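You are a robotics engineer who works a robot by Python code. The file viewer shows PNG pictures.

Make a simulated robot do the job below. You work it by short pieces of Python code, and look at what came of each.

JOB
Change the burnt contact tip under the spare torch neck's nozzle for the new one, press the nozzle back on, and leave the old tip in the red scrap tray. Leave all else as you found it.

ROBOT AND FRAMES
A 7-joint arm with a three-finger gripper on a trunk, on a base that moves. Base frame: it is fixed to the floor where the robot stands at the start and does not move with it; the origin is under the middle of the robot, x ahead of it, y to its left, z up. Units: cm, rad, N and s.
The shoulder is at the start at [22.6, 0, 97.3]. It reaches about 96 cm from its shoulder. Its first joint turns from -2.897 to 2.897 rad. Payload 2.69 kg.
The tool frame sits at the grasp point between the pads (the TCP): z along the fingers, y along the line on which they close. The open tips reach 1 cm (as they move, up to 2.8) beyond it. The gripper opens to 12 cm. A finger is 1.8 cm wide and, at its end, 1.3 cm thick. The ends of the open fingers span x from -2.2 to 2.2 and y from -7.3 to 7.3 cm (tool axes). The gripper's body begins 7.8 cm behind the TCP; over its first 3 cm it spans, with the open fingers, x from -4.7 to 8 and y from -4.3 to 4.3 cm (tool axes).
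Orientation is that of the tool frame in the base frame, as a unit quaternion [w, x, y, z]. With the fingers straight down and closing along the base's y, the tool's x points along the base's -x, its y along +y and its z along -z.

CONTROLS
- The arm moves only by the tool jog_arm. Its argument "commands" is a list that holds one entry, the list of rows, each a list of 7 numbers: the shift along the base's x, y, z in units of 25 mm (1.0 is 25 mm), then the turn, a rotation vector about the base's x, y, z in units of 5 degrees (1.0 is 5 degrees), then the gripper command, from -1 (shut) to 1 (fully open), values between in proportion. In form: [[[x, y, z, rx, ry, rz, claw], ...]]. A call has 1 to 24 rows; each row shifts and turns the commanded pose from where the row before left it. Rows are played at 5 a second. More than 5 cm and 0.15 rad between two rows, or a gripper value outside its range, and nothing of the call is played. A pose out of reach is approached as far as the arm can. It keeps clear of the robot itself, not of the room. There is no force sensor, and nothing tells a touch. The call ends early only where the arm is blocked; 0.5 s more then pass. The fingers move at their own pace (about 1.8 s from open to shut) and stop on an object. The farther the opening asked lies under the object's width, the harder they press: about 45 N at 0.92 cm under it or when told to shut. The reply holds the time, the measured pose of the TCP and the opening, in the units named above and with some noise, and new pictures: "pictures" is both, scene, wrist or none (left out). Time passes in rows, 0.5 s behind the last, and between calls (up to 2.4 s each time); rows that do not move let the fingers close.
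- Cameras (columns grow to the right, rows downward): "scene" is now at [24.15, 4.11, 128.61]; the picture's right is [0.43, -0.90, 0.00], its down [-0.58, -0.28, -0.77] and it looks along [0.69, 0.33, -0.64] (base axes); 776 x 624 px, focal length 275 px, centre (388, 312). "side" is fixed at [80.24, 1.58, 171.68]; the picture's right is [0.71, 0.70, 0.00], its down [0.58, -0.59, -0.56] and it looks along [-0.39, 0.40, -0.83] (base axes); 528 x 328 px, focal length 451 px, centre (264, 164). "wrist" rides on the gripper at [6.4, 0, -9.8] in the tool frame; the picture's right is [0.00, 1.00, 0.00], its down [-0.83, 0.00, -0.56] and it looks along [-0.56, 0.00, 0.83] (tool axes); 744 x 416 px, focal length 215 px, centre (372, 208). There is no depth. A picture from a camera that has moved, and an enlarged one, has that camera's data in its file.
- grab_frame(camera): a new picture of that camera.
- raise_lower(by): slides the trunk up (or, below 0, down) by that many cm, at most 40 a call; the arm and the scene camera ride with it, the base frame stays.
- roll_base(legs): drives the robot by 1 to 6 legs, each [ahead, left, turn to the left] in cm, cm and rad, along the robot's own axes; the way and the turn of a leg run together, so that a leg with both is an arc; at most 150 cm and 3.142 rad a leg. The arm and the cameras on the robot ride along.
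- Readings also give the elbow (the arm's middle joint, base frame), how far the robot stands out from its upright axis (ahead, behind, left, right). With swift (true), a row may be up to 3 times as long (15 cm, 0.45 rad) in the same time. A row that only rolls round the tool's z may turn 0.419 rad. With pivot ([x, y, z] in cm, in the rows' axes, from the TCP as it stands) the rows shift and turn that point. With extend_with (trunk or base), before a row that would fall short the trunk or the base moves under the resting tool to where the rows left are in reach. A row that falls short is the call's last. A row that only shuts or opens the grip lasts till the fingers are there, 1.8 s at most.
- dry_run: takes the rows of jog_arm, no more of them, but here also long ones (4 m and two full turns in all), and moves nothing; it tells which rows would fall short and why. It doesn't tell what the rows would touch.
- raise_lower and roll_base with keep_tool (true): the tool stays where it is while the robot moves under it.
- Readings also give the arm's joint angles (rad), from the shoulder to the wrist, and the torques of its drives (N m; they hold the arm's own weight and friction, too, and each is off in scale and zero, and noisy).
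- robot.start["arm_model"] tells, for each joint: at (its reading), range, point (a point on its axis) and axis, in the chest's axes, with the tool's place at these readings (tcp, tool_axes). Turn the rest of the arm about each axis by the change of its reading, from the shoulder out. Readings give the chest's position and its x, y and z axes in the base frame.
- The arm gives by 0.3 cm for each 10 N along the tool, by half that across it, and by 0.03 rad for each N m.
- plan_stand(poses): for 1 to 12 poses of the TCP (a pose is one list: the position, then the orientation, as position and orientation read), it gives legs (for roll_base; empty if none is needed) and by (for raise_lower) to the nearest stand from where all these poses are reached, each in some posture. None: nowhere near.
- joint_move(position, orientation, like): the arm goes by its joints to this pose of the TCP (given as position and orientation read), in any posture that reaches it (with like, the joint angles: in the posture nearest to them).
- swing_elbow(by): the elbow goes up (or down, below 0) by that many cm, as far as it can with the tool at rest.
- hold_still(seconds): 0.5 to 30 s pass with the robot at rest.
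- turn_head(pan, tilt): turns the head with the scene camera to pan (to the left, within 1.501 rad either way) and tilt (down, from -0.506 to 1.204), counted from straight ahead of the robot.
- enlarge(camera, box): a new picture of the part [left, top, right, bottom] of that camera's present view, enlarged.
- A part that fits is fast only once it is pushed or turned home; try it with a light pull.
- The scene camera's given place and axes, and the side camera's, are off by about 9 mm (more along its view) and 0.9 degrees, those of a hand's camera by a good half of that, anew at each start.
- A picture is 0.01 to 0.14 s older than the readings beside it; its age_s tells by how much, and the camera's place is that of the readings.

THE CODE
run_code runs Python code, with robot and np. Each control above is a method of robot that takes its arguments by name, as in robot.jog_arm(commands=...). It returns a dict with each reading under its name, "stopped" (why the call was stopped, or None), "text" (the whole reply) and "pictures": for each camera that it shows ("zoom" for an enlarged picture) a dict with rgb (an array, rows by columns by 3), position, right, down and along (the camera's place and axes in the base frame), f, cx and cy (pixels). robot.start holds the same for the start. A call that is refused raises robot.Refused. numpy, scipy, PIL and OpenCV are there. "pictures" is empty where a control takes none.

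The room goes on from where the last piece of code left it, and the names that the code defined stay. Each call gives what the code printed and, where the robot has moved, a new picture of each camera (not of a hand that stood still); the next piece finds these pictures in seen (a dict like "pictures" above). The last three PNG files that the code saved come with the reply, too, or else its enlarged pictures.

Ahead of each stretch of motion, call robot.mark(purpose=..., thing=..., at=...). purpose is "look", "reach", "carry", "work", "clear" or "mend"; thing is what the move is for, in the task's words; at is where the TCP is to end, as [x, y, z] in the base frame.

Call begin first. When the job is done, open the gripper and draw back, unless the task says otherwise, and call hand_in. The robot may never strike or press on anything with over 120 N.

Request:
begin()

```text
The code runs in /workdir/runs/start0.
clock: 0.0
position: [39.86, 29.91, 100.01]
orientation: [0.0, 0.0, 1.0, -0.001]
finger_gap: 11.99
joint angles: [0.086, 1.899, -0.997, 2.054, -0.988, 1.88, -0.981]
joint torques: [0.33, 13.19, 8.68, -3.38, 0.22, 0.01, -0.05]
elbow: [56.25, 0.07, 110.74]
trunk travel left (down, up): [-55.0, 6.3]
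robot x, y, heading: [0.1, -0.4, -0.005]
stands out: [63.8, 30.6, 37.9, 30.6]
chest position: [12.67, 0.01, 97.35]
chest axes: [[1.0, 0.0, 0.0], [0.0, 1.0, 0.0], [0.0, 0.0, 1.0]]
head pan, tilt: [0.449, 0.698]
at 0 s; pictures: scene, wrist, side
```

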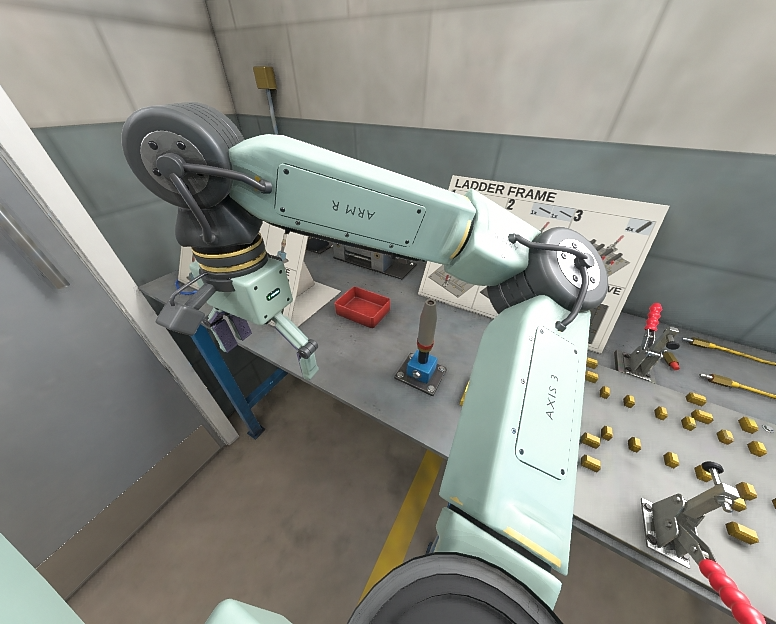

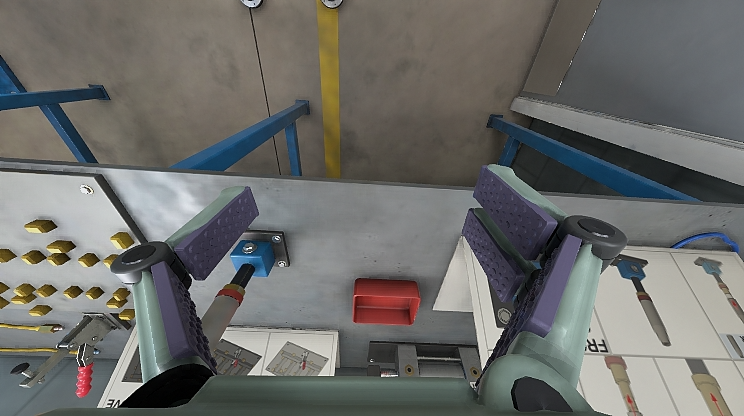

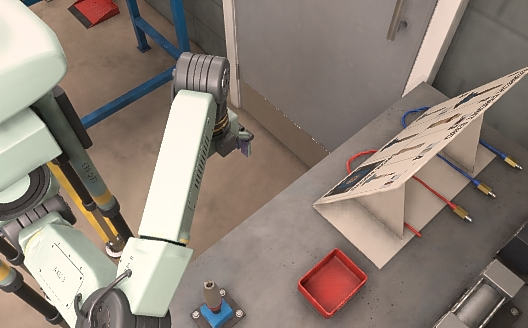

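```python
print(robot.start.keys())
print(robot.start['text'])
print(robot.start['arm_model'])
for k,p in robot.start['pictures'].items():
    print(k,{a:b for a,b in p.items() if a!='rgb'})
z=robot.enlarge(camera='scene',box=[370,280,500,410])
z=robot.enlarge(camera='wrist',box=[480,220,744,416])
z=robot.enlarge(camera='side',box=[300,60,528,260])
```

```text
dict_keys(['stopped', 'text', 'clock', 'position', 'orientation', 'finger_gap', 'joint angles', 'joint torques', 'elbow', 'trunk travel left (down, up)', 'robot x, y, heading', 'stands out', 'chest position', 'chest axes', 'head pan, tilt', 'pictures', 'arm_model'])
clock: 0.0
position: [39.86, 29.91, 100.01]
orientation: [0.0, 0.0, 1.0, -0.001]
finger_gap: 11.99
joint angles: [0.086, 1.899, -0.997, 2.054, -0.988, 1.88, -0.981]
joint torques: [0.33, 13.19, 8.68, -3.38, 0.22, 0.01, -0.05]
elbow: [56.25, 0.07, 110.74]
trunk travel left (down, up): [-55.0, 6.3]
robot x, y, heading: [0.1, -0.4, -0.005]
stands out: [63.8, 30.6, 37.9, 30.6]
chest position: [12.67, 0.01, 97.35]
chest axes: [[1.0, 0.0, 0.0], [0.0, 1.0, 0.0], [0.0, 0.0, 1.0]]
head pan, tilt: [0.449, 0.698]
{'at': [0.08465, 1.89944, -0.99728, 2.0546, -0.98751, 1.88007, -0.9807], 'range': [[-2.86234, 2.86234], [-1.15192, 2.16421], [-2.56563, 2.56563], [0.03491, 2.56563], [-2.86234, 2.86234], [-2.00713, 2.00713], [-3.00197, 3.00197]], 'point': [[10.0, 0.0, 10.0], [10.0, 0.0, 0.0], [20.19, -0.86, 3.49], [43.59, 0.12, 13.43], [40.26, 10.39, 18.79], [27.28, 29.76, 26.24], [27.28, 29.76, 19.24]], 'axis': [[0.0, 0.0, -1.0], [-0.0846, -0.9964, 0.0], [0.9431, -0.0801, 0.3227], [-0.316, -0.5176, 0.7951], [-0.5302, 0.7913, 0.3045], [-0.8308, -0.5566, 0.0001], [-0.0002, 0.0, -1.0]], 'slides': [False, False, False, False, False, False, False], 'tcp': [27.27, 29.76, 2.7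], 'tool_axes': [[-1.0, -0.0002, 0.0002], [-0.0002, 1.0, 0.0], [-0.0002, 0.0, -1.0]]}
scene {'position': array([ 24.15,   4.11, 128.61]), 'right': array([ 0.4335, -0.9012,  0.    ]), 'down': array([-0.5796, -0.2788, -0.7658]), 'along': array([ 0.6901,  0.3319, -0.6431]), 'f': 275.4, 'cx': 388.0, 'cy': 312.0, 'age_s': 0.025}
wrist {'position': array([ 33.47,  29.97, 109.74]), 'right': array([-0.0047,  1.    , -0.0012]), 'down': array([0.8309, 0.0046, 0.5564]), 'along': array([ 0.5564,  0.0017, -0.8309]), 'f': 215.2, 'cx': 372.0, 'cy': 208.0, 'age_s': 0.046}
side {'position': array([ 80.24,   1.58, 171.68]), 'right': array([0.7118, 0.7023, 0.    ]), 'down': array([ 0.5842, -0.5921, -0.5551]), 'along': array([-0.3898,  0.3951, -0.8318]), 'f': 450.6, 'cx': 264.0, 'cy': 164.0, 'age_s': 0.103}
at 0 s; pictures: 002_zoom.png, 003_zoom.png, 004_zoom.png
```

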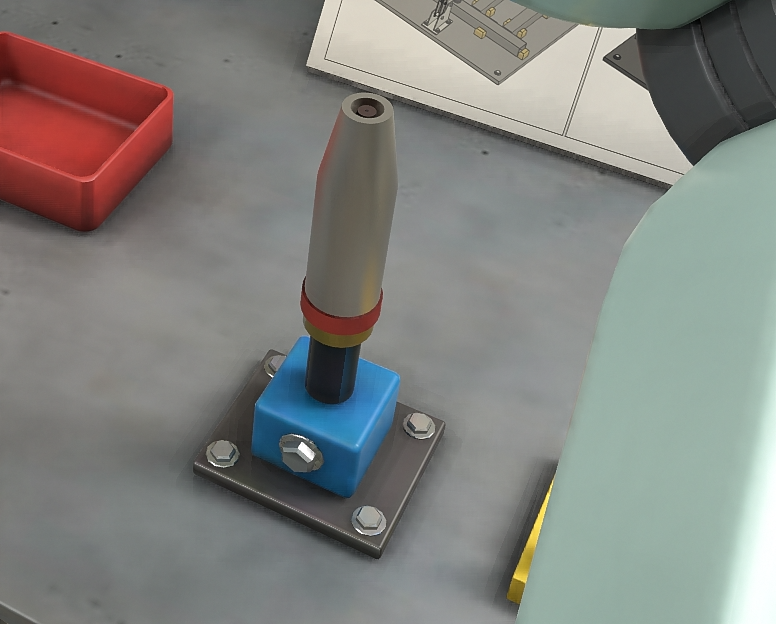

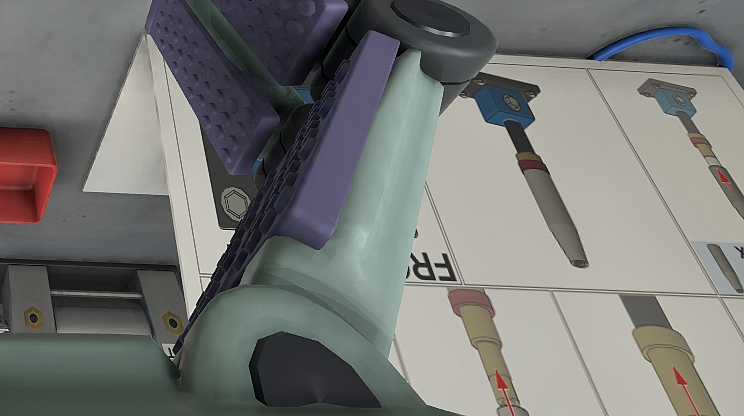

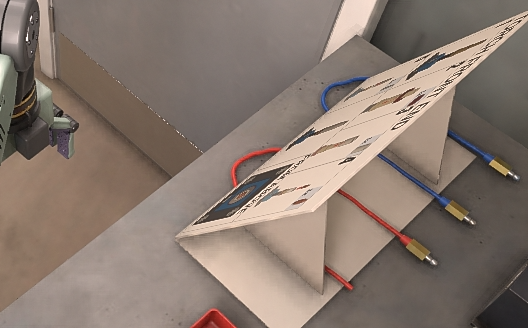

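```python
z=robot.enlarge(camera='scene',box=[150,210,350,370])
z=robot.enlarge(camera='wrist',box=[110,200,330,380])
z=robot.enlarge(camera='side',box=[150,240,290,328])
```

```text
at 0 s; pictures: 005_zoom.png, 006_zoom.png, 007_zoom.png
```

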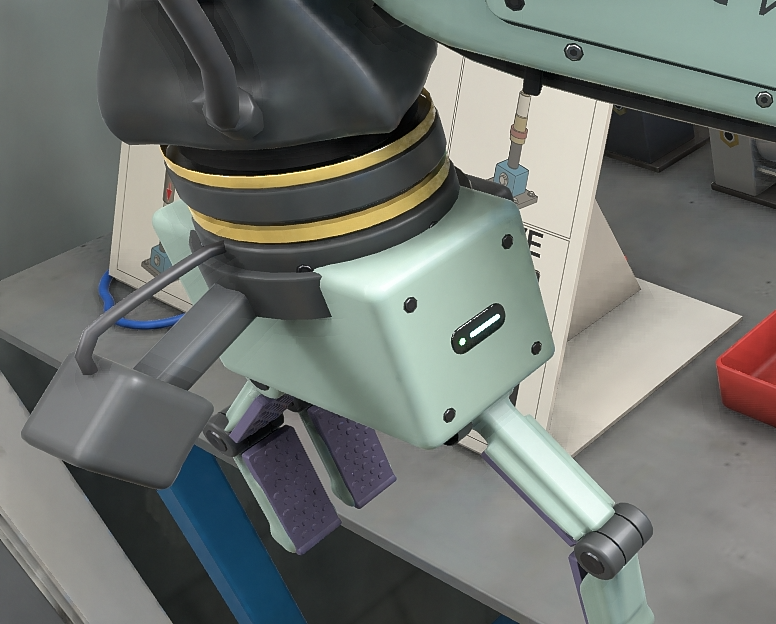

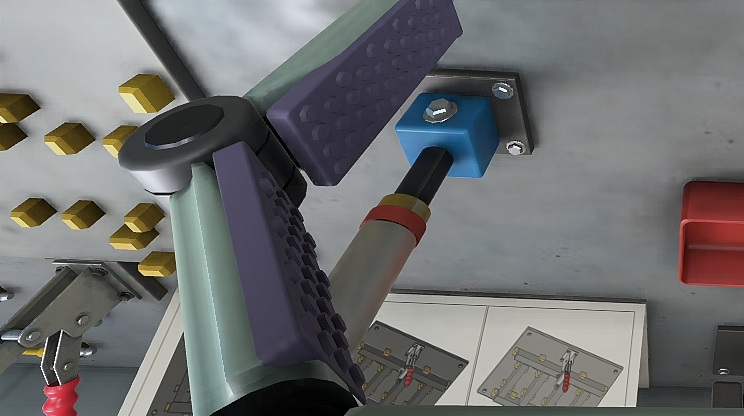

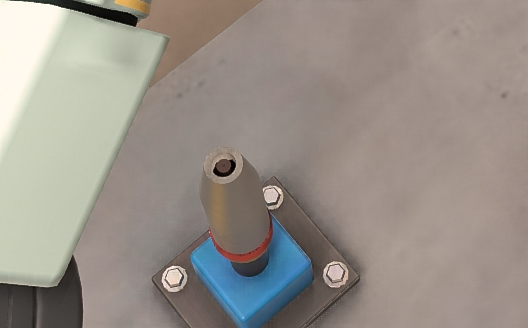

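```python
from PIL import Image
import cv2
from scipy.spatial.transform import Rotation as R
np.set_printoptions(precision=3,suppress=True)
def ray(p,u,v):
    d=p['along']+p['right']*(u-p['cx'])/p['f']+p['down']*(v-p['cy'])/p['f']
    return np.array(p['position'],float),d/np.linalg.norm(d)
def tri(*rs):
    A=np.zeros((3,3));b=np.zeros(3)
    for o,d in rs:
        M=np.eye(3)-np.outer(d,d);A+=M;b+=M@o
    x=np.linalg.solve(A,b)
    return x,[round(float(np.linalg.norm(np.cross(x-o,d))),2) for o,d in rs]
def onz(p,u,v,z):
    o,d=ray(p,u,v);return o+d*(z-o[2])/d[2]
def proj(p,x):
    d=np.array(x)-p['position'];zz=d@p['along']
    return np.array([p['cx']+p['f']*(d@p['right'])/zz,p['cy']+p['f']*(d@p['down'])/zz])
def zoom(cam,box):
    return robot.enlarge(camera=cam,box=box)['pictures']['zoom']
def info(p): return {a:b for a,b in p.items() if a!='rgb'}
S0=zoom('scene',[370,280,500,410]);D0=zoom('side',[150,240,290,328]);W0=zoom('wrist',[110,200,330,380])
print(info(S0),info(D0),info(W0))
print('top',tri(ray(S0,367,108),ray(D0,223,165)))
print('bolt near right(-x,-y)',tri(ray(S0,369,519),ray(D0,174,277)))
print('bolt near left',tri(ray(S0,222,453),ray(D0,272,196),ray(W0,502,90)))
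print('bolt far left',tri(ray(S0,276,364),ray(D0,335,273),ray(W0,516,148)))
print('side bolt',tri(ray(S0,298,455),ray(W0,438,110)))
P=robot.start['pictures']
print('tray',tri(ray(P['scene'],363,304),ray(P['side'],333,282),ray(P['wrist'],386,302)))
```

```text
{'position': array([ 24.15,   4.11, 128.61]), 'right': array([ 0.433, -0.901,  0.   ]), 'down': array([-0.58 , -0.279, -0.766]), 'along': array([ 0.69 ,  0.332, -0.643]), 'f': 1322.0, 'cx': 162.4, 'cy': 153.6, 'age_s': 0.025} {'position': array([ 80.24,   1.58, 171.68]), 'right': array([0.712, 0.702, 0.   ]), 'down': array([ 0.584, -0.592, -0.555]), 'along': array([-0.39 ,  0.395, -0.832]), 'f': 1679.5, 'cx': 428.0, 'cy': -283.3, 'age_s': 0.103} {'position': array([ 33.47,  29.97, 109.74]), 'right': array([-0.005,  1.   , -0.001]), 'down': array([0.831, 0.005, 0.556]), 'along': array([ 0.556,  0.002, -0.831]), 'f': 497.4, 'cx': 723.3, 'cy': 18.5, 'age_s': 0.046}
top (array([ 57.45 ,  12.541, 102.164]), [0.22, 0.22])
bolt near right(-x,-y) (array([54.493,  9.623, 85.202]), [0.27, 0.27])
bolt near left (array([54.975, 15.855, 85.572]), [0.42, 0.3, 0.25])
bolt far left (array([60.185, 15.555, 85.693]), [0.5, 0.42, 0.31])
side bolt (array([54.435, 12.943, 87.939]), [0.26, 0.26])
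tray (array([69.112, 32.321, 86.789]), [0.18, 0.51, 0.34])
at 0 s; pictures: 008_zoom.png, 009_zoom.png, 010_zoom.png
```

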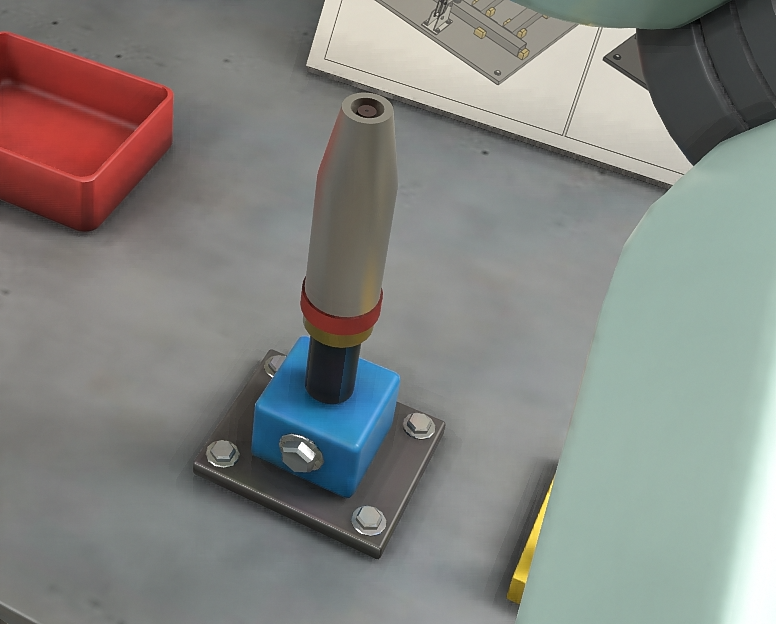

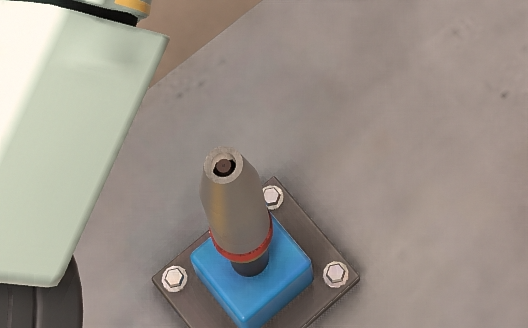

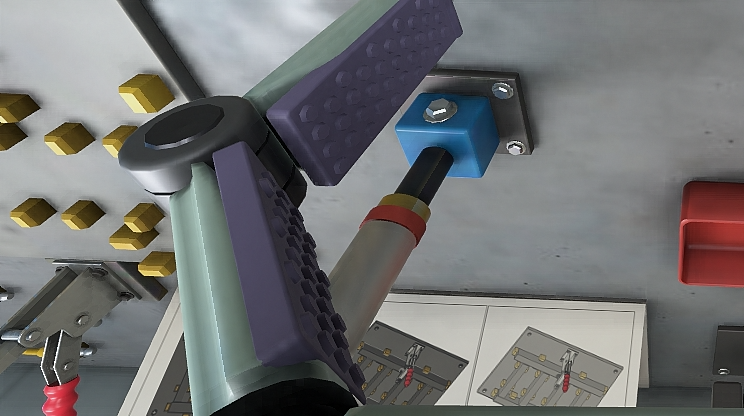

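```python
z=zoom('wrist',[590,240,744,416]);Image.fromarray(z['rgb']).rotate(180).save('a.png')
z=zoom('side',[320,70,528,210]);Image.fromarray(z['rgb']).save('b.png')
z=zoom('scene',[250,215,330,295]);Image.fromarray(z['rgb']).save('c.png')
```

```text
at 0 s; pictures: a.png, b.png, c.png
```

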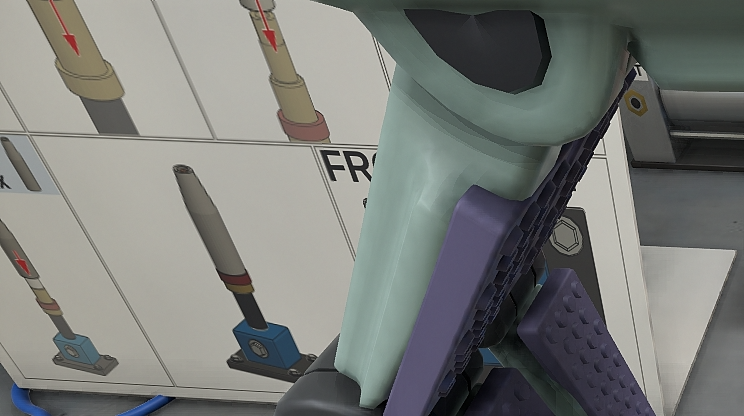

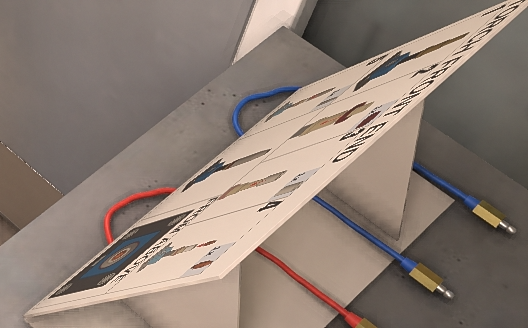

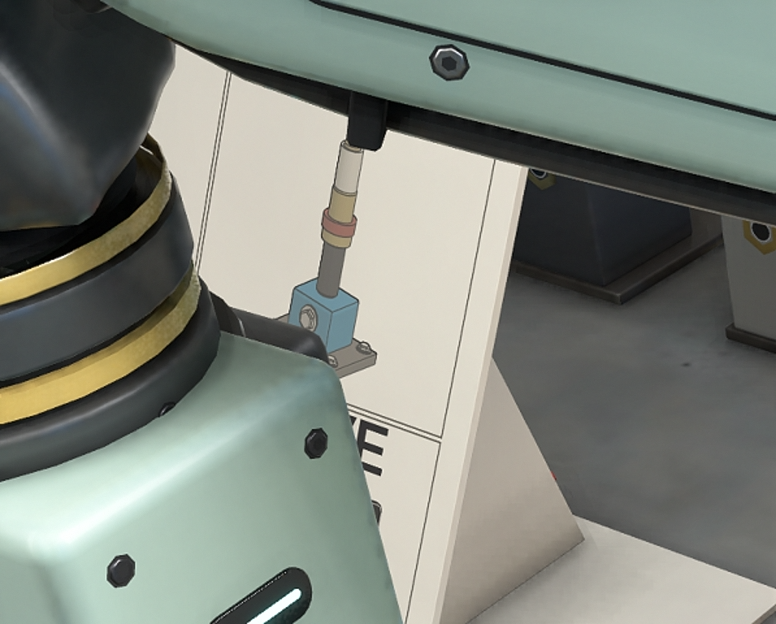

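```python
def q2R(q): return R.from_quat([q[1],q[2],q[3],q[0]])
def R2q(r):
    x,y,z,w=r.as_quat();return [w,x,y,z]
DOWN=R.from_matrix(np.array([[-1,0,0],[0,1,0],[0,0,-1]]).T)
def yawR(deg): return R.from_euler('z',deg,degrees=True)*DOWN
def g2c(gap): return float(np.clip(gap/6-1,-1,1))
class St: pass
st=St();st.p=np.array(robot.start['position'],float);st.r=q2R(robot.start['orientation']);st.g=12.0;st.last=robot.start
def rows_for(wps,p=None,r=None,g=None):
    # wps: (pos, rot, gap, n rows)
    p=st.p.copy() if p is None else p;r=st.r if r is None else r;g=st.g if g is None else g
    rows=[]
    for P_,R_,G_,n in wps:
        P_=p if P_ is None else np.array(P_,float);R_=r if R_ is None else R_;G_=g if G_ is None else G_
        dp=(P_-p)/n;dr=(R_*r.inv()).as_rotvec()/n
        for i in range(n):
            rows.append([*map(float,dp/2.5),*map(float,np.degrees(dr)/5),g2c(g+(G_-g)*(i+1)/n)])
        p,r,g=P_,R_,G_
    return rows,p,r,g
def show(o):
    print('t',o['clock'],'pos',o['position'],'q',o['orientation'],'gap',o['finger_gap'],'stopped',o['stopped'])
    print('  j',o['joint angles'],'tq',o['joint torques'],'elbow',o['elbow'],'chest',o['chest position'])
def go(wps,pictures='none',**kw):
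    rows,p,r,g=rows_for(wps)
    o=robot.jog_arm(commands=[rows],pictures=pictures,**kw)
    st.p,st.r,st.g,st.last=p,r,g,o
    show(o);return o
def dry(wps):
    rows,_,_,_=rows_for(wps);print(robot.dry_run(commands=[rows])['text'])
w=[([44,26,105.5],DOWN,11,3),([52,17.5,108],DOWN,9,4),([57.2,12.6,107.5],DOWN,8,3)]
dry(w)
```

```text
every row is in reach
at 0 s; pictures: scene, wrist, side
```

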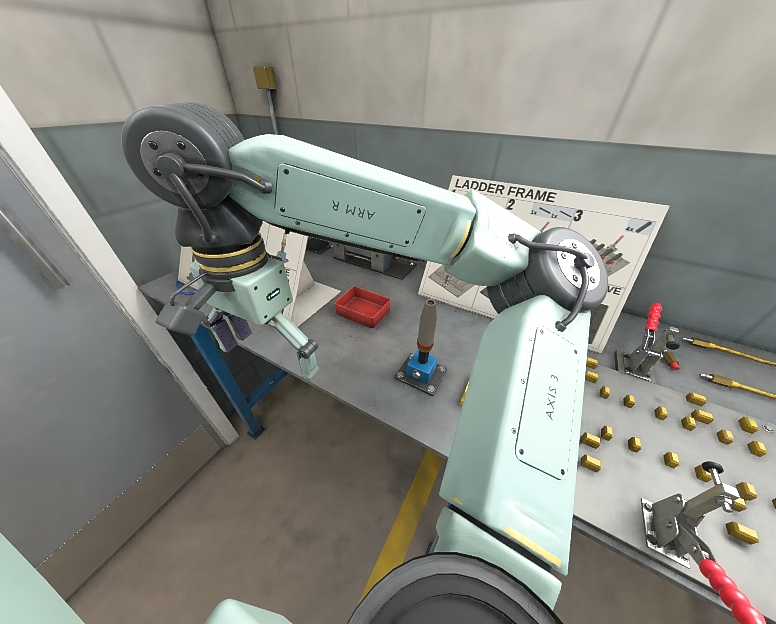

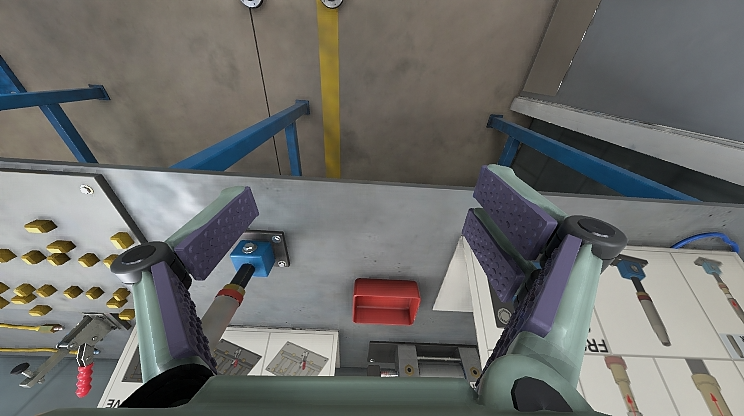

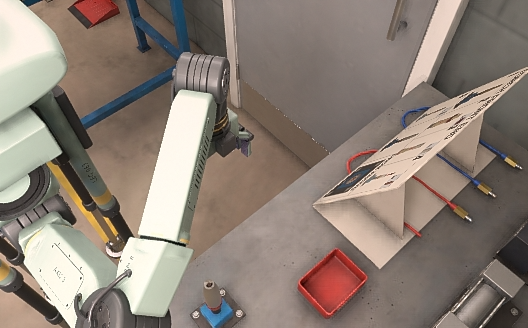

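```python
robot.mark(purpose='reach',thing='nozzle',at=[57.2,12.6,107.5])
o=go(w)
```

```text
t 2.6 pos [57.16, 12.54, 107.46] q [0.001, -0.001, 1.0, 0.001] gap 7.94 stopped None
  j [0.689, 1.979, -0.934, 1.822, -0.958, 2.012, -1.733] tq [-0.44, 13.94, 8.71, -2.61, 0.21, 0.08, 0.0] elbow [49.21, -18.43, 113.63] chest [12.62, 0.04, 97.44]
at 3 s; pictures: scene, wrist, side
```

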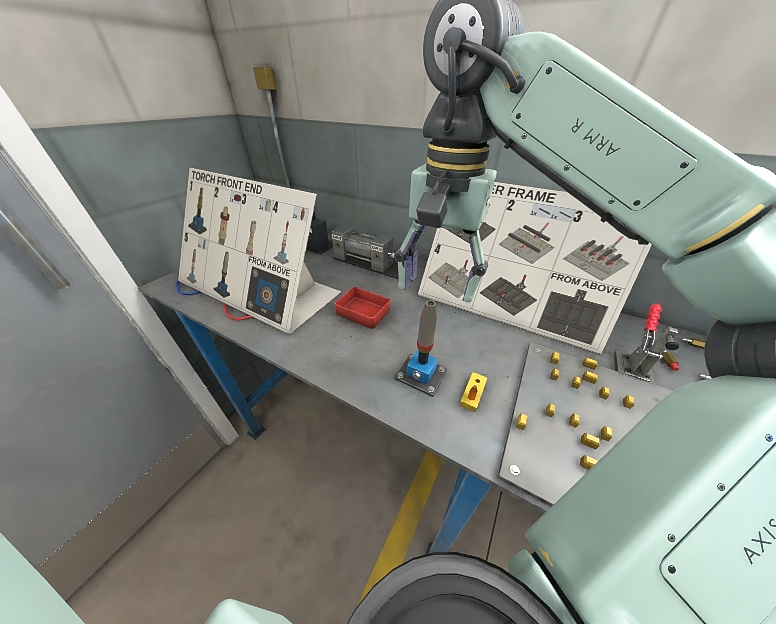

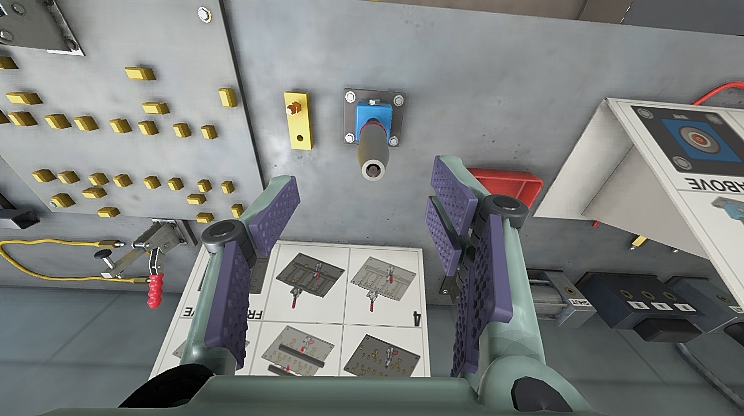

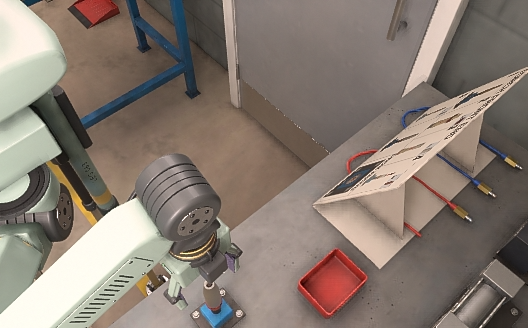

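```python
seen1=dict(seen)
C1=zoom('scene',[170,160,330,340])
S1=zoom('scene',[380,285,510,415])
W1=zoom('wrist',[270,75,430,195])
```

```text
at 3 s; pictures: 018_zoom.png, 019_zoom.png, 020_zoom.png
```

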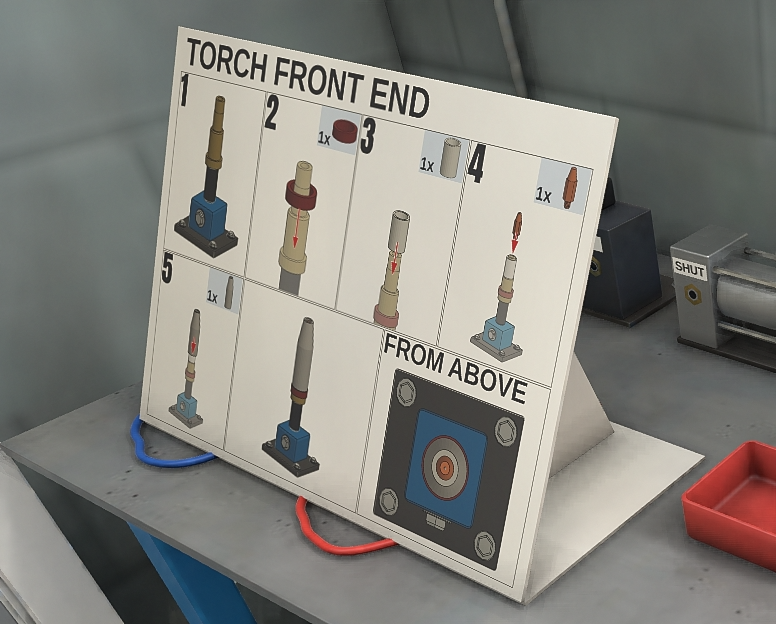

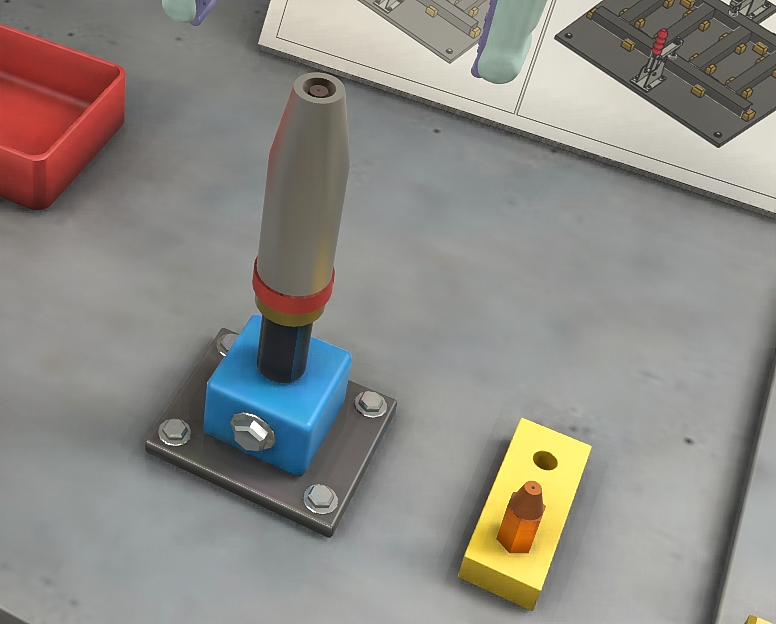

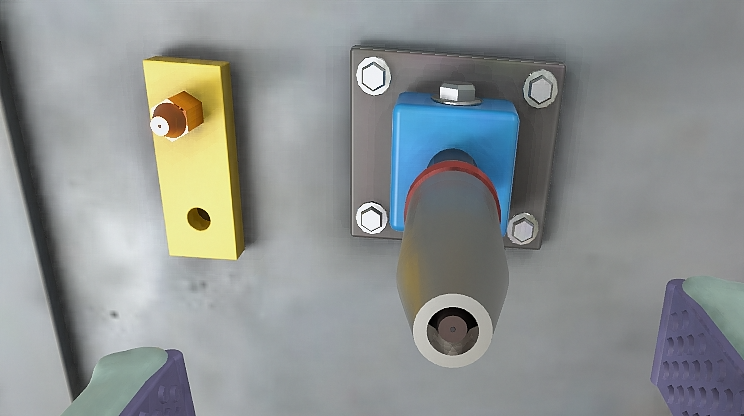

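```python
C2=zoom('scene',[255,190,320,270])
C3=zoom('scene',[180,175,270,260])
S2=zoom('scene',[445,365,505,415])
```

```text
at 3 s; pictures: 021_zoom.png, 022_zoom.png, 023_zoom.png
```

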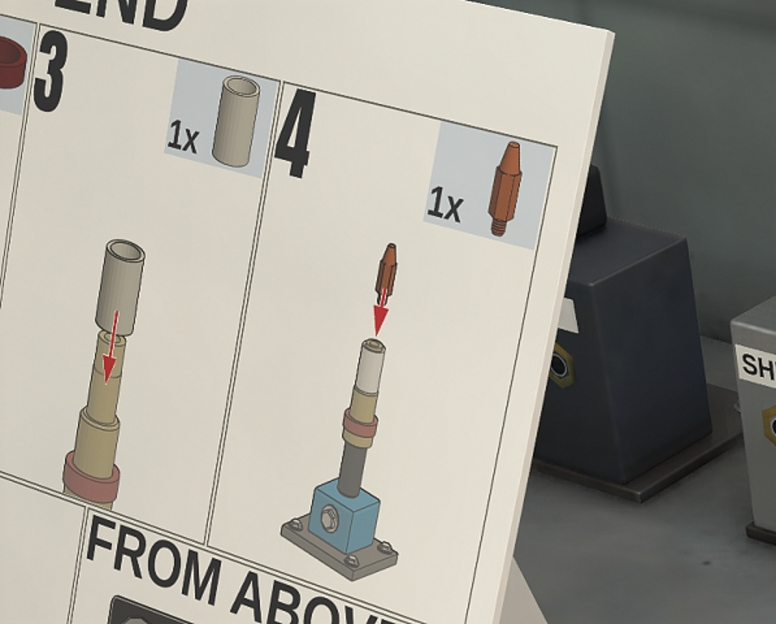

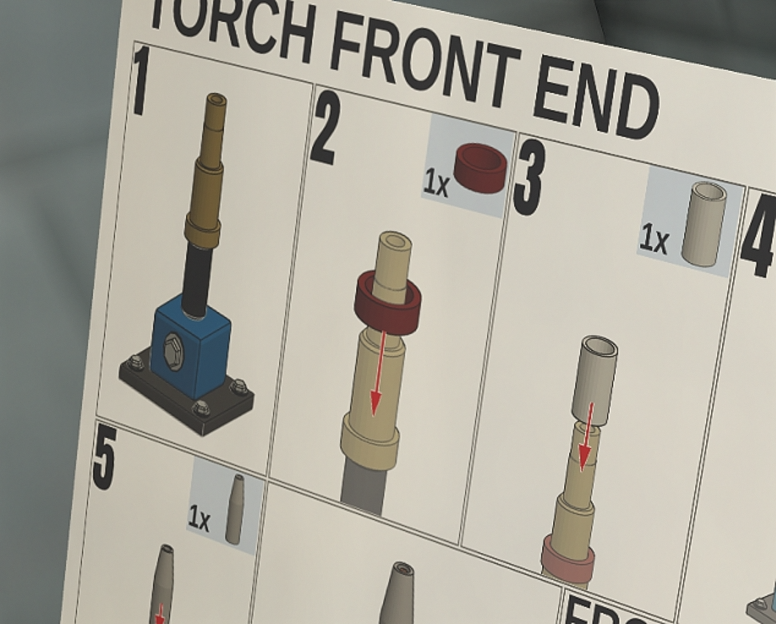

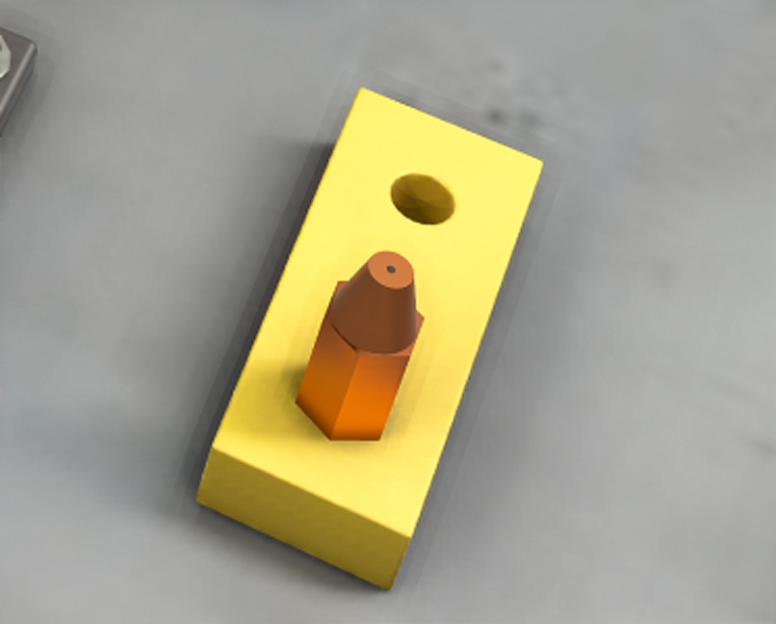

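```python
print(info(W1));print(info(S1))
print('top',tri(ray(S1,319.5,88),ray(W1,453,330)),tri(ray(D0,223,165),ray(W1,453,330)))
for n,a,b,c in [('b1',(320,496),(373,76),None),('b2',(174,430),(540,89),(502,90)),('b3',(371,401),(371,218),None),('b4',(229,343),(522,229),(516,148))]:
    print(n,tri(ray(S1,*a),ray(W1,*b)), tri(ray(W0,*c),ray(W1,*b)) if c else '')
print('newtip',tri(ray(S2,391,269),ray(W1,160,126)))
print('hole',tri(ray(S2,423,199),ray(W1,199,219)))
for a,b in [((213,447),(221,65)),((411,538),(143,60)),((361,88),(237,260)),((543,161),(169,255))]:
    print(tri(ray(S2,*a),ray(W1,*b)))
W2=zoom('wrist',[330,130,420,190])
W3=zoom('wrist',[260,85,340,130])
S3=zoom('scene',[385,290,475,365])
```

```text
{'position': array([ 50.8 ,  12.66, 117.28]), 'right': array([-0.011,  1.   ,  0.002]), 'down': array([0.83 , 0.008, 0.557]), 'along': array([ 0.557,  0.007, -0.83 ]), 'f': 746.1, 'cx': 448.3, 'cy': 461.1, 'age_s': 0.045}
{'position': array([ 24.14,   4.12, 128.76]), 'right': array([ 0.433, -0.901,  0.   ]), 'down': array([-0.58 , -0.279, -0.766]), 'along': array([ 0.69 ,  0.332, -0.643]), 'f': 1322.0, 'cx': 114.4, 'cy': 129.6, 'age_s': 0.025}
top (array([ 57.564,  12.82 , 102.067]), [0.04, 0.04]) (array([ 57.492,  12.597, 102.056]), [0.27, 0.27])
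b1 (array([54.509,  9.901, 85.27 ]), [0.04, 0.04]) 
b2 (array([54.919, 16.284, 85.237]), [0.03, 0.03]) (array([54.743, 16.15 , 86.245]), [0.06, 0.06])
b3 (array([59.967,  9.539, 85.027]), [0.04, 0.04]) 
b4 (array([60.407, 16.027, 84.921]), [0.03, 0.03]) (array([59.987, 15.834, 86.298]), [0.03, 0.03])
newtip (array([55.724,  2.672, 88.798]), [0.1, 0.1])
hole (array([59.946,  2.367, 85.327]), [0.12, 0.12])
(array([54.153,  4.227, 85.589]), [0.05, 0.05])
(array([53.993,  1.367, 85.569]), [0.11, 0.11])
(array([61.753,  3.67 , 85.174]), [0.12, 0.12])
(array([61.479,  0.83 , 85.334]), [0.16, 0.16])
at 3 s; pictures: 024_zoom.png, 025_zoom.png, 026_zoom.png
```

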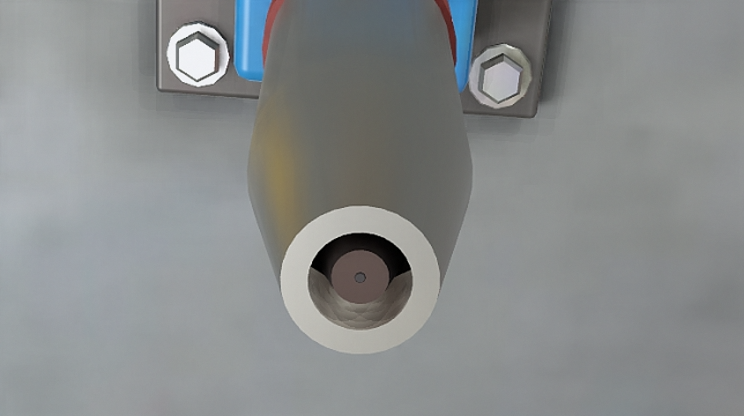

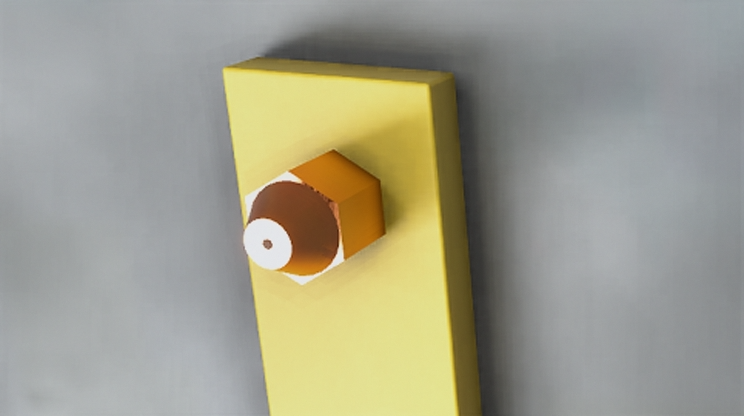

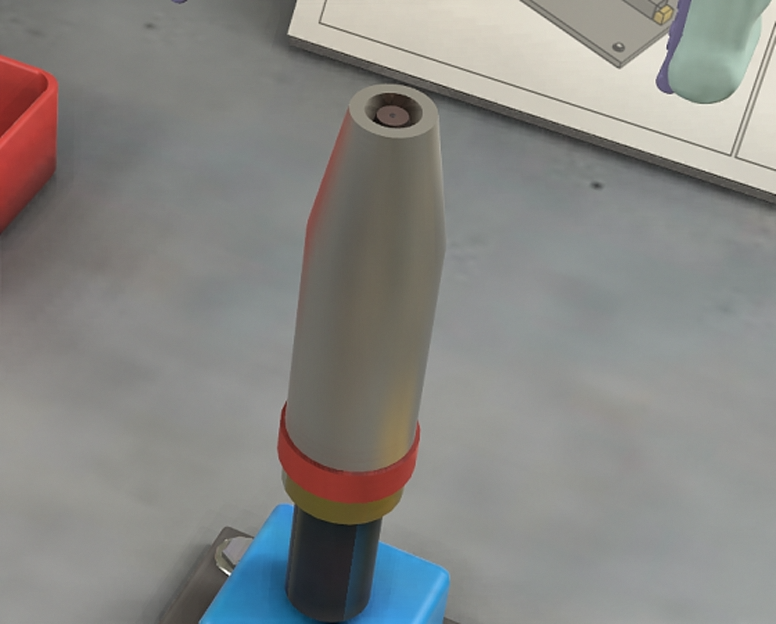

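```python
F1=zoom('wrist',[200,165,340,275])
F2=zoom('wrist',[400,145,560,285])
F3=zoom('scene',[385,215,500,310])
print(info(F1),info(F2),info(F3))
for i in range(4):
    o=robot.grab_frame(camera='wrist');print(o.get('position'),o.get('orientation'),info(o['pictures']['wrist']))
Image.fromarray(F1['rgb']).save('a.png');Image.fromarray(F2['rgb']).save('b.png');Image.fromarray(F3['rgb']).save('c.png')
```

```text
{'position': array([ 50.8 ,  12.66, 117.28]), 'right': array([-0.011,  1.   ,  0.002]), 'down': array([0.83 , 0.008, 0.557]), 'along': array([ 0.557,  0.007, -0.83 ]), 'f': 813.9, 'cx': 757.7, 'cy': 162.6, 'age_s': 0.045} {'position': array([ 50.8 ,  12.66, 117.28]), 'right': array([-0.011,  1.   ,  0.002]), 'down': array([0.83 , 0.008, 0.557]), 'along': array([ 0.557,  0.007, -0.83 ]), 'f': 639.5, 'cx': 51.1, 'cy': 187.2, 'age_s': 0.045} {'position': array([ 24.14,   4.12, 128.76]), 'right': array([ 0.433, -0.901,  0.   ]), 'down': array([-0.58 , -0.279, -0.766]), 'along': array([ 0.69 ,  0.332, -0.643]), 'f': 1809.0, 'cx': 30.0, 'cy': 637.1, 'age_s': 0.025}
None None {'position': array([ 50.8 ,  12.66, 117.28]), 'right': array([-0.011,  1.   ,  0.002]), 'down': array([0.83 , 0.008, 0.557]), 'along': array([ 0.557,  0.007, -0.83 ]), 'f': 215.2, 'cx': 372.0, 'cy': 208.0, 'age_s': 0.045}
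None None {'position': array([ 50.8 ,  12.66, 117.28]), 'right': array([-0.011,  1.   ,  0.002]), 'down': array([0.83 , 0.008, 0.557]), 'along': array([ 0.557,  0.007, -0.83 ]), 'f': 215.2, 'cx': 372.0, 'cy': 208.0, 'age_s': 0.045}
None None {'position': array([ 50.8 ,  12.66, 117.28]), 'right': array([-0.011,  1.   ,  0.002]), 'down': array([0.83 , 0.008, 0.557]), 'along': array([ 0.557,  0.007, -0.83 ]), 'f': 215.2, 'cx': 372.0, 'cy': 208.0, 'age_s': 0.045}
None None {'position': array([ 50.8 ,  12.66, 117.28]), 'right': array([-0.011,  1.   ,  0.002]), 'down': array([0.83 , 0.008, 0.557]), 'along': array([ 0.557,  0.007, -0.83 ]), 'f': 215.2, 'cx': 372.0, 'cy': 208.0, 'age_s': 0.045}
at 3 s; pictures: a.png, b.png, c.png
```

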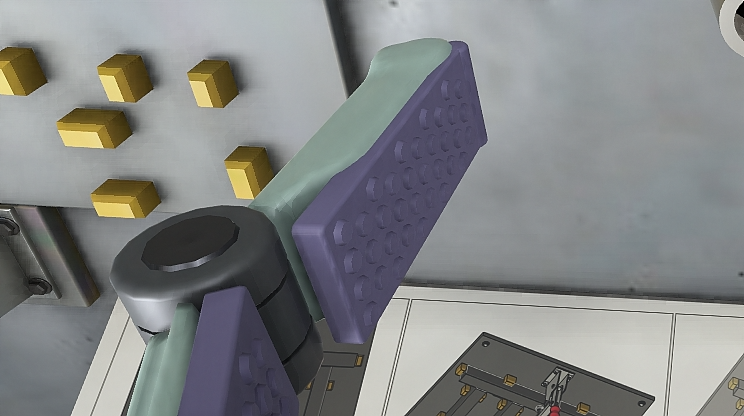

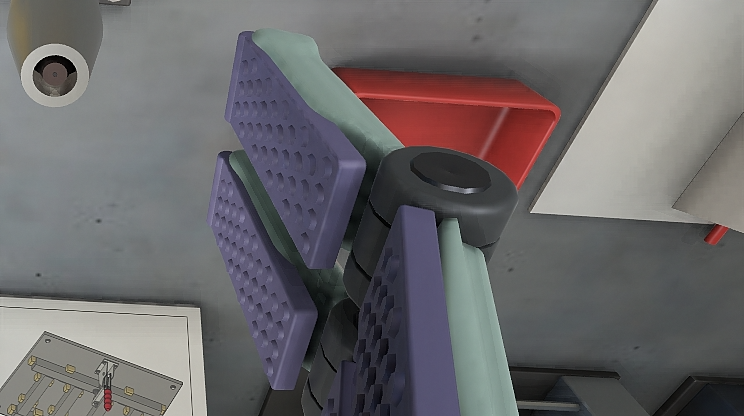

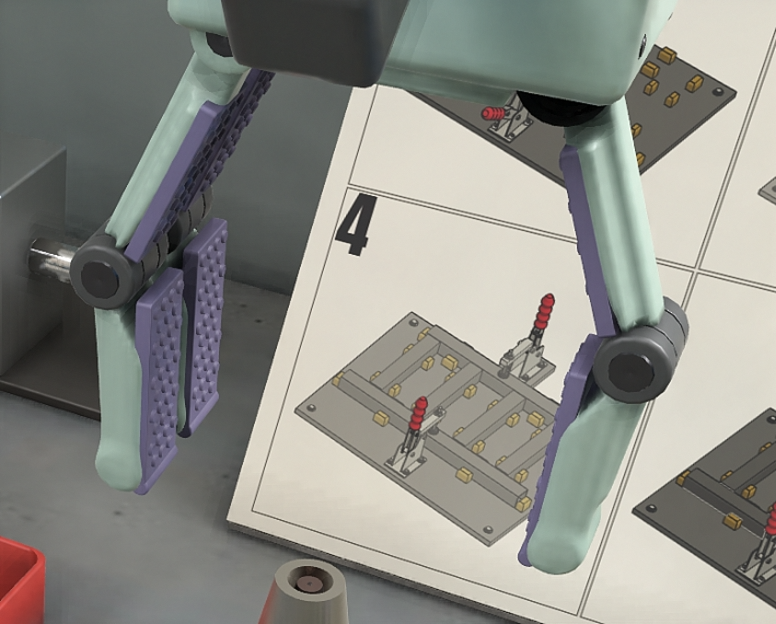

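```python
def totool(o,x): return q2R(o['orientation']).inv().apply(np.array(x)-np.array(o['position']))
def camtool(p):
    q=dict(p);q['position']=np.array([6.4,0,-9.8]);q['right']=np.array([0,1.,0]);a=np.radians(33.8)
    q['along']=np.array([-np.sin(a),0,np.cos(a)]);q['down']=np.array([-np.cos(a),0,-np.sin(a)]);return q
def ony(p,u,v,y):
    o,d=ray(p,u,v);return o+d*(y-o[1])/d[1]
o1=st.last
ro=q2R(o1['orientation']).inv()
print(totool(o1,F1['position']),ro.apply(F1['right']),ro.apply(F1['down']),ro.apply(F1['along']))
o0=robot.start;ro=q2R(o0['orientation']).inv()
print(totool(o0,W0['position']),ro.apply(W0['right']),ro.apply(W0['down']),ro.apply(W0['along']))
for uv in [(467,43),(487,141),(322,232),(366,343)]: print('thumb',ony(camtool(F1),*uv,-4))
for uv in [(239,34),(225,119),(340,163),(307,267),(219,154),(208,218),(272,388)]: print('f',ony(camtool(F2),*uv,4))
print('scene-wrist tips',totool(o1,tri(ray(F3,145,493),ray(F2,239,34))[0]),totool(o1,tri(ray(F3,177,452),ray(F2,225,119))[0]),totool(o1,tri(ray(F3,217,397),ray(F2,208,218))[0]),totool(o1,tri(ray(F3,521,563),ray(F1,467,43))[0]))
# nozzle dims
ax=np.array([57.55,12.8])
def onaxis(p,u,v,ax):
    o,d=ray(p,u,v);t=((ax-o[:2])@d[:2])/(d[:2]@d[:2]);return o+t*d
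for a,b in [((307,228),(445,255)),((287,420),(418,440)),((278,440),(418,455)),((348,108),(439,116))]:
    A=onaxis(S3,*a,ax);B=onaxis(S3,*b,ax);print(A,B,np.linalg.norm((A-B)[:2]))
```

```text
[ 6.34   0.152 -9.832] [0.009 1.    0.   ] [-0.831  0.007 -0.556] [-0.556  0.004  0.831]
[ 6.39   0.041 -9.73 ] [ 0.005  1.    -0.001] [-0.831  0.003 -0.556] [-0.556  0.003  0.831]
thumb [ 1.537 -4.     0.422]
thumb [-0.025 -4.     0.371]
thumb [ 1.714 -4.    -3.945]
thumb [ 0.246 -4.    -3.918]
f [1.537 4.    3.327]
f [-0.479  4.     3.296]
f [ 1.753  4.    -2.256]
f [-0.197  4.    -2.187]
f [-1.418  4.     3.3  ]
f [-3.322  4.     3.311]
f [-3.063  4.    -2.2  ]
scene-wrist tips [1.805 3.824 2.483] [-0.153  3.856  2.579] [-2.919  3.913  2.688] [ 0.433 -4.608  2.615]
[57.152 14.115 98.978] [57.84  11.47  98.734] 2.7327976419644338
[57.147 14.13  93.553] [57.845 11.443 93.503] 2.7761390279101525
[57.097 14.27  92.923] [57.853 11.396 93.058] 2.971692858240677
[ 57.321  13.602 102.045] [ 57.746  11.959 102.113] 1.6971374741178016
at 3 s; pictures: none, as the robot has not moved
```

```python
from scipy.optimize import least_squares
OBS=[] # (cam, shot id, pic info, point name, u, v, sigma in px of that pic)
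SHOT={0:robot.start,1:o1}
def add(cam,shot,p,name,u,v,s=1.5): OBS.append((cam,shot,info(p),name,u,v,s))
for n,uv in dict(top=(367,108),b1=(369,519),b2=(222,452),b3=(419,423)).items(): add('scene',0,S0,n,*uv)
for n,uv in dict(top=(223,165),b1=(174,277),b2=(272,196),b4=(335,273)).items(): add('side',0,D0,n,*uv)
for n,uv in dict(b2=(502,90),b4=(516,148)).items(): add('wrist',0,W0,n,*uv)
for n,uv in dict(b1=(320,496),b2=(174,429),b3=(371,401)).items(): add('scene',1,S1,n,*uv)
add('scene',1,S3,'top',393.5,111);add('scene',1,S3,'oldtop',393,115.5)
add('wrist',1,W2,'top',360,280);add('wrist',1,W2,'oldtop',360,277.5)
for n,uv in dict(b1=(373,76),b2=(540,90),b3=(371,218),b4=(523,230),hole=(199,219),y3=(237,260),y4=(169,255)).items(): add('wrist',1,W1,n,*uv)
for n,uv in dict(new=(267.5,244),y1=(429,84),y2=(223,68)).items(): add('wrist',1,W3,n,*uv)
for n,uv in dict(new=(391,269),hole=(423,199),y1=(213,447),y2=(411,538),y3=(361,88),y4=(543,161)).items(): add('scene',1,S2,n,*uv)
# hand points: ('H',x,side,zname)
for n,uv in {('H',.9,-1,'tip'):(467,41),('H',-.9,-1,'tip'):(488,142),('H',.9,-1,'root'):(322,232),('H',-.9,-1,'root'):(366,345)}.items(): add('wrist',1,F1,n,*uv,4)
for n,uv in {('H',2.2,1,'tip'):(238,32),('H',.4,1,'tip'):(224,120),('H',2.2,1,'root'):(340,163),('H',.4,1,'root'):(307,268),('H',-.4,1,'tip'):(218,152),('H',-2.2,1,'tip'):(207,218),('H',-2.2,1,'root'):(272,389)}.items(): add('wrist',1,F2,n,*uv,4)
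for n,uv in {('H',2.2,1,'tip'):(146,495),('H',.4,1,'tip'):(178,453),('H',-2.2,1,'tip'):(218,398),('H',.9,-1,'tip'):(521,565),('H',.4,1,'root'):(183,271),('H',-2.2,1,'root'):(227,221),('H',2.2,1,'root'):(152,308)}.items(): add('scene',1,F3,n,*uv,4)
def corr(p,e):
    M=np.array([p['right'],p['down'],p['along']]).T
    U,_,Vt=np.linalg.svd(M);M=U@Vt
    M2=M@R.from_rotvec(e[3:6]).as_matrix()
    q=dict(p);q['position']=np.array(p['position'])+M@e[:3];q['right'],q['down'],q['along']=M2.T;return q
CE={'scene':np.zeros(6),'side':np.zeros(6),'wrist':np.zeros(6)}
PT={}
def BA(verbose=True,extra=None):
    names=sorted({o[3] for o in OBS if isinstance(o[3],str)})
    hz=sorted({(o[3][3],round(SHOT[o[1]]['finger_gap'])) for o in OBS if not isinstance(o[3],str)})
    shots=sorted({o[1] for o in OBS if o[0]=='wrist'})
    x0=[np.concatenate([CE[c] for c in CE])]
    for n in names:
        x0.append(PT[n] if n in PT else tri(*[ray(o[2],o[4],o[5]) for o in OBS if o[3]==n])[0])
    x0.append([2.5 if h[0]=='tip' else -2 for h in hz]);x0.append(np.zeros(6*len(shots)));x0.append([0.])
    x0=np.concatenate(x0)
    def un(x):
        ce={c:x[6*i:6*i+6] for i,c in enumerate(CE)};k=18
        pt={n:x[k+3*i:k+3*i+3] for i,n in enumerate(names)};k+=3*len(names)
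        h={n:x[k+i] for i,n in enumerate(hz)};k+=len(hz)
        se={s:x[k+6*i:k+6*i+6] for i,s in enumerate(shots)}
        return ce,pt,h,se,x[-1]
    def res(x,det=False):
        ce,pt,h,se,dg=un(x);r=[];cache={}
        for cam,s,p,n,u,v,sg in OBS:
            e=ce[cam]
            if isinstance(n,str):
                X=pt[n]
                if cam=='wrist': e=e+se[s]
            else:
                o=SHOT[s];g=o['finger_gap'];X=np.array([n[1],n[2]*(g/2+dg),h[(n[3],round(g))]])
                if cam=='wrist':
                    X=X  # use the mean given mount
                    p=dict(p);p.update(MOUNT)
                else: X=q2R(o['orientation']).apply(X)+o['position']
            r+=list((proj(corr(p,e),X)-[u,v])/sg)
        if det: return np.array(r).reshape(-1,2)
        for c in ce:
            k=.6 if c=='wrist' else 1
            r+=list(ce[c][:3]/(np.array([.45,.45,.7])*k))+list(ce[c][3:]/(.011*k))
        for s in se: r+=list(se[s][:3]/.04)+list(se[s][3:]/.002)
        r.append(dg/.1)
        if extra: r+=extra(pt)
        return np.array(r)
    sol=least_squares(res,x0,loss='soft_l1',f_scale=2)
    ce,pt,h,se,dg=un(sol.x);CE.update(ce);PT.update(pt)
    cov=np.linalg.inv(sol.jac.T@sol.jac);sd=un(np.sqrt(np.diag(cov)))
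    if verbose:
        for c in ce: print(c,ce[c],sd[0][c])
        for n in pt: print(n,pt[n],sd[1][n])
        print(h,dg)
        rr=res(sol.x,True)
        for o,r_ in zip(OBS,rr):
            if np.abs(r_).max()>2: print('  big',o[0],o[1],o[3],r_)
    return h
def mount(pairs):
    a=[]
    for o,p in pairs:
        ro=q2R(o['orientation']).inv();a.append([totool(o,p['position']),ro.apply(p['right']),ro.apply(p['down']),ro.apply(p['along'])])
    a=np.mean(a,0);return dict(position=a[0],right=a[1],down=a[2],along=a[3])
PAIRS=[(o0,W0),(o1,W1)];MOUNT=mount(PAIRS);print(MOUNT)
def extra(pt):
    zs=[pt[b][2] for b in('b1','b2','b3','b4')];ys=[pt[b][2] for b in('y1','y2','y3','y4','hole')]
    c=np.mean([pt[b] for b in('b1','b2','b3','b4')],0)
    return list((zs-np.mean(zs))/.02)+list((ys-np.mean(ys))/.02)+list((pt['top']-c)[:2]/.05)+list((pt['top']-pt['oldtop'])[:2]/.02)
h=BA(extra=extra)
```

```text
{'position': array([ 6.365,  0.096, -9.781]), 'right': array([ 0.007,  1.   , -0.   ]), 'down': array([-0.831,  0.005, -0.556]), 'along': array([-0.556,  0.004,  0.831])}
scene [-0.378 -0.058 -0.047  0.005 -0.002 -0.009] [0.201 0.285 0.296 0.005 0.005 0.003]
side [ 0.087 -0.566 -0.087  0.006  0.003 -0.005] [0.321 0.36  0.601 0.004 0.005 0.008]
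wrist [ 0.381 -0.109  0.201  0.005 -0.    -0.001] [0.045 0.166 0.258 0.003 0.003 0.003]
b1 [54.283 10.266 85.963] [0.108 0.07  0.364]
b2 [54.681 16.532 85.961] [0.106 0.071 0.364]
b3 [59.529  9.936 85.962] [0.117 0.078 0.364]
b4 [59.92  16.189 85.963] [0.115 0.081 0.364]
hole [59.541  2.94  86.235] [0.133 0.096 0.37 ]
new [55.512  3.197 89.45 ] [0.113 0.083 0.355]
oldtop [ 57.139  13.183 102.572] [0.088 0.039 0.309]
top [ 57.134  13.184 102.668] [0.088 0.039 0.308]
y1 [54.001  4.684 86.241] [0.116 0.082 0.369]
y2 [53.832  1.891 86.236] [0.119 0.094 0.369]
y3 [61.199  4.24  86.234] [0.14  0.094 0.37 ]
y4 [61.043  1.458 86.237] [0.14  0.105 0.37 ]
{('root', 8): np.float64(-2.6842997234994286), ('tip', 8): np.float64(2.063751342376847)} 0.13050059261920569
at 3 s; pictures: none, as the robot has not moved
```

```python
robot.mark(purpose='reach',thing='nozzle',at=[57.13,13.18,98.2])
o2=go([([57.13,13.18,104.5],DOWN,6.5,2),([57.13,13.18,99.2],DOWN,4.5,3),([57.13,13.18,98.2],DOWN,4.0,2)])
SHOT[2]=o2
W4=zoom('wrist',[250,60,500,330]);S4=zoom('scene',[380,270,480,380]);W5=zoom('wrist',[220,70,420,190])
```

```text
t 4.4 pos [57.01, 13.01, 98.32] q [0.001, 0.001, 1.0, 0.001] gap 3.99 stopped None
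  j [0.735, 1.881, -1.07, 2.023, -1.054, 1.852, -1.695] tq [0.3, 13.07, 9.38, -2.96, 0.21, -0.04, -0.07] elbow [49.77, -20.32, 110.12] chest [12.63, 0.03, 97.4]
at 4 s; pictures: scene, wrist, side, 035_zoom.png, 036_zoom.png, 037_zoom.png
```

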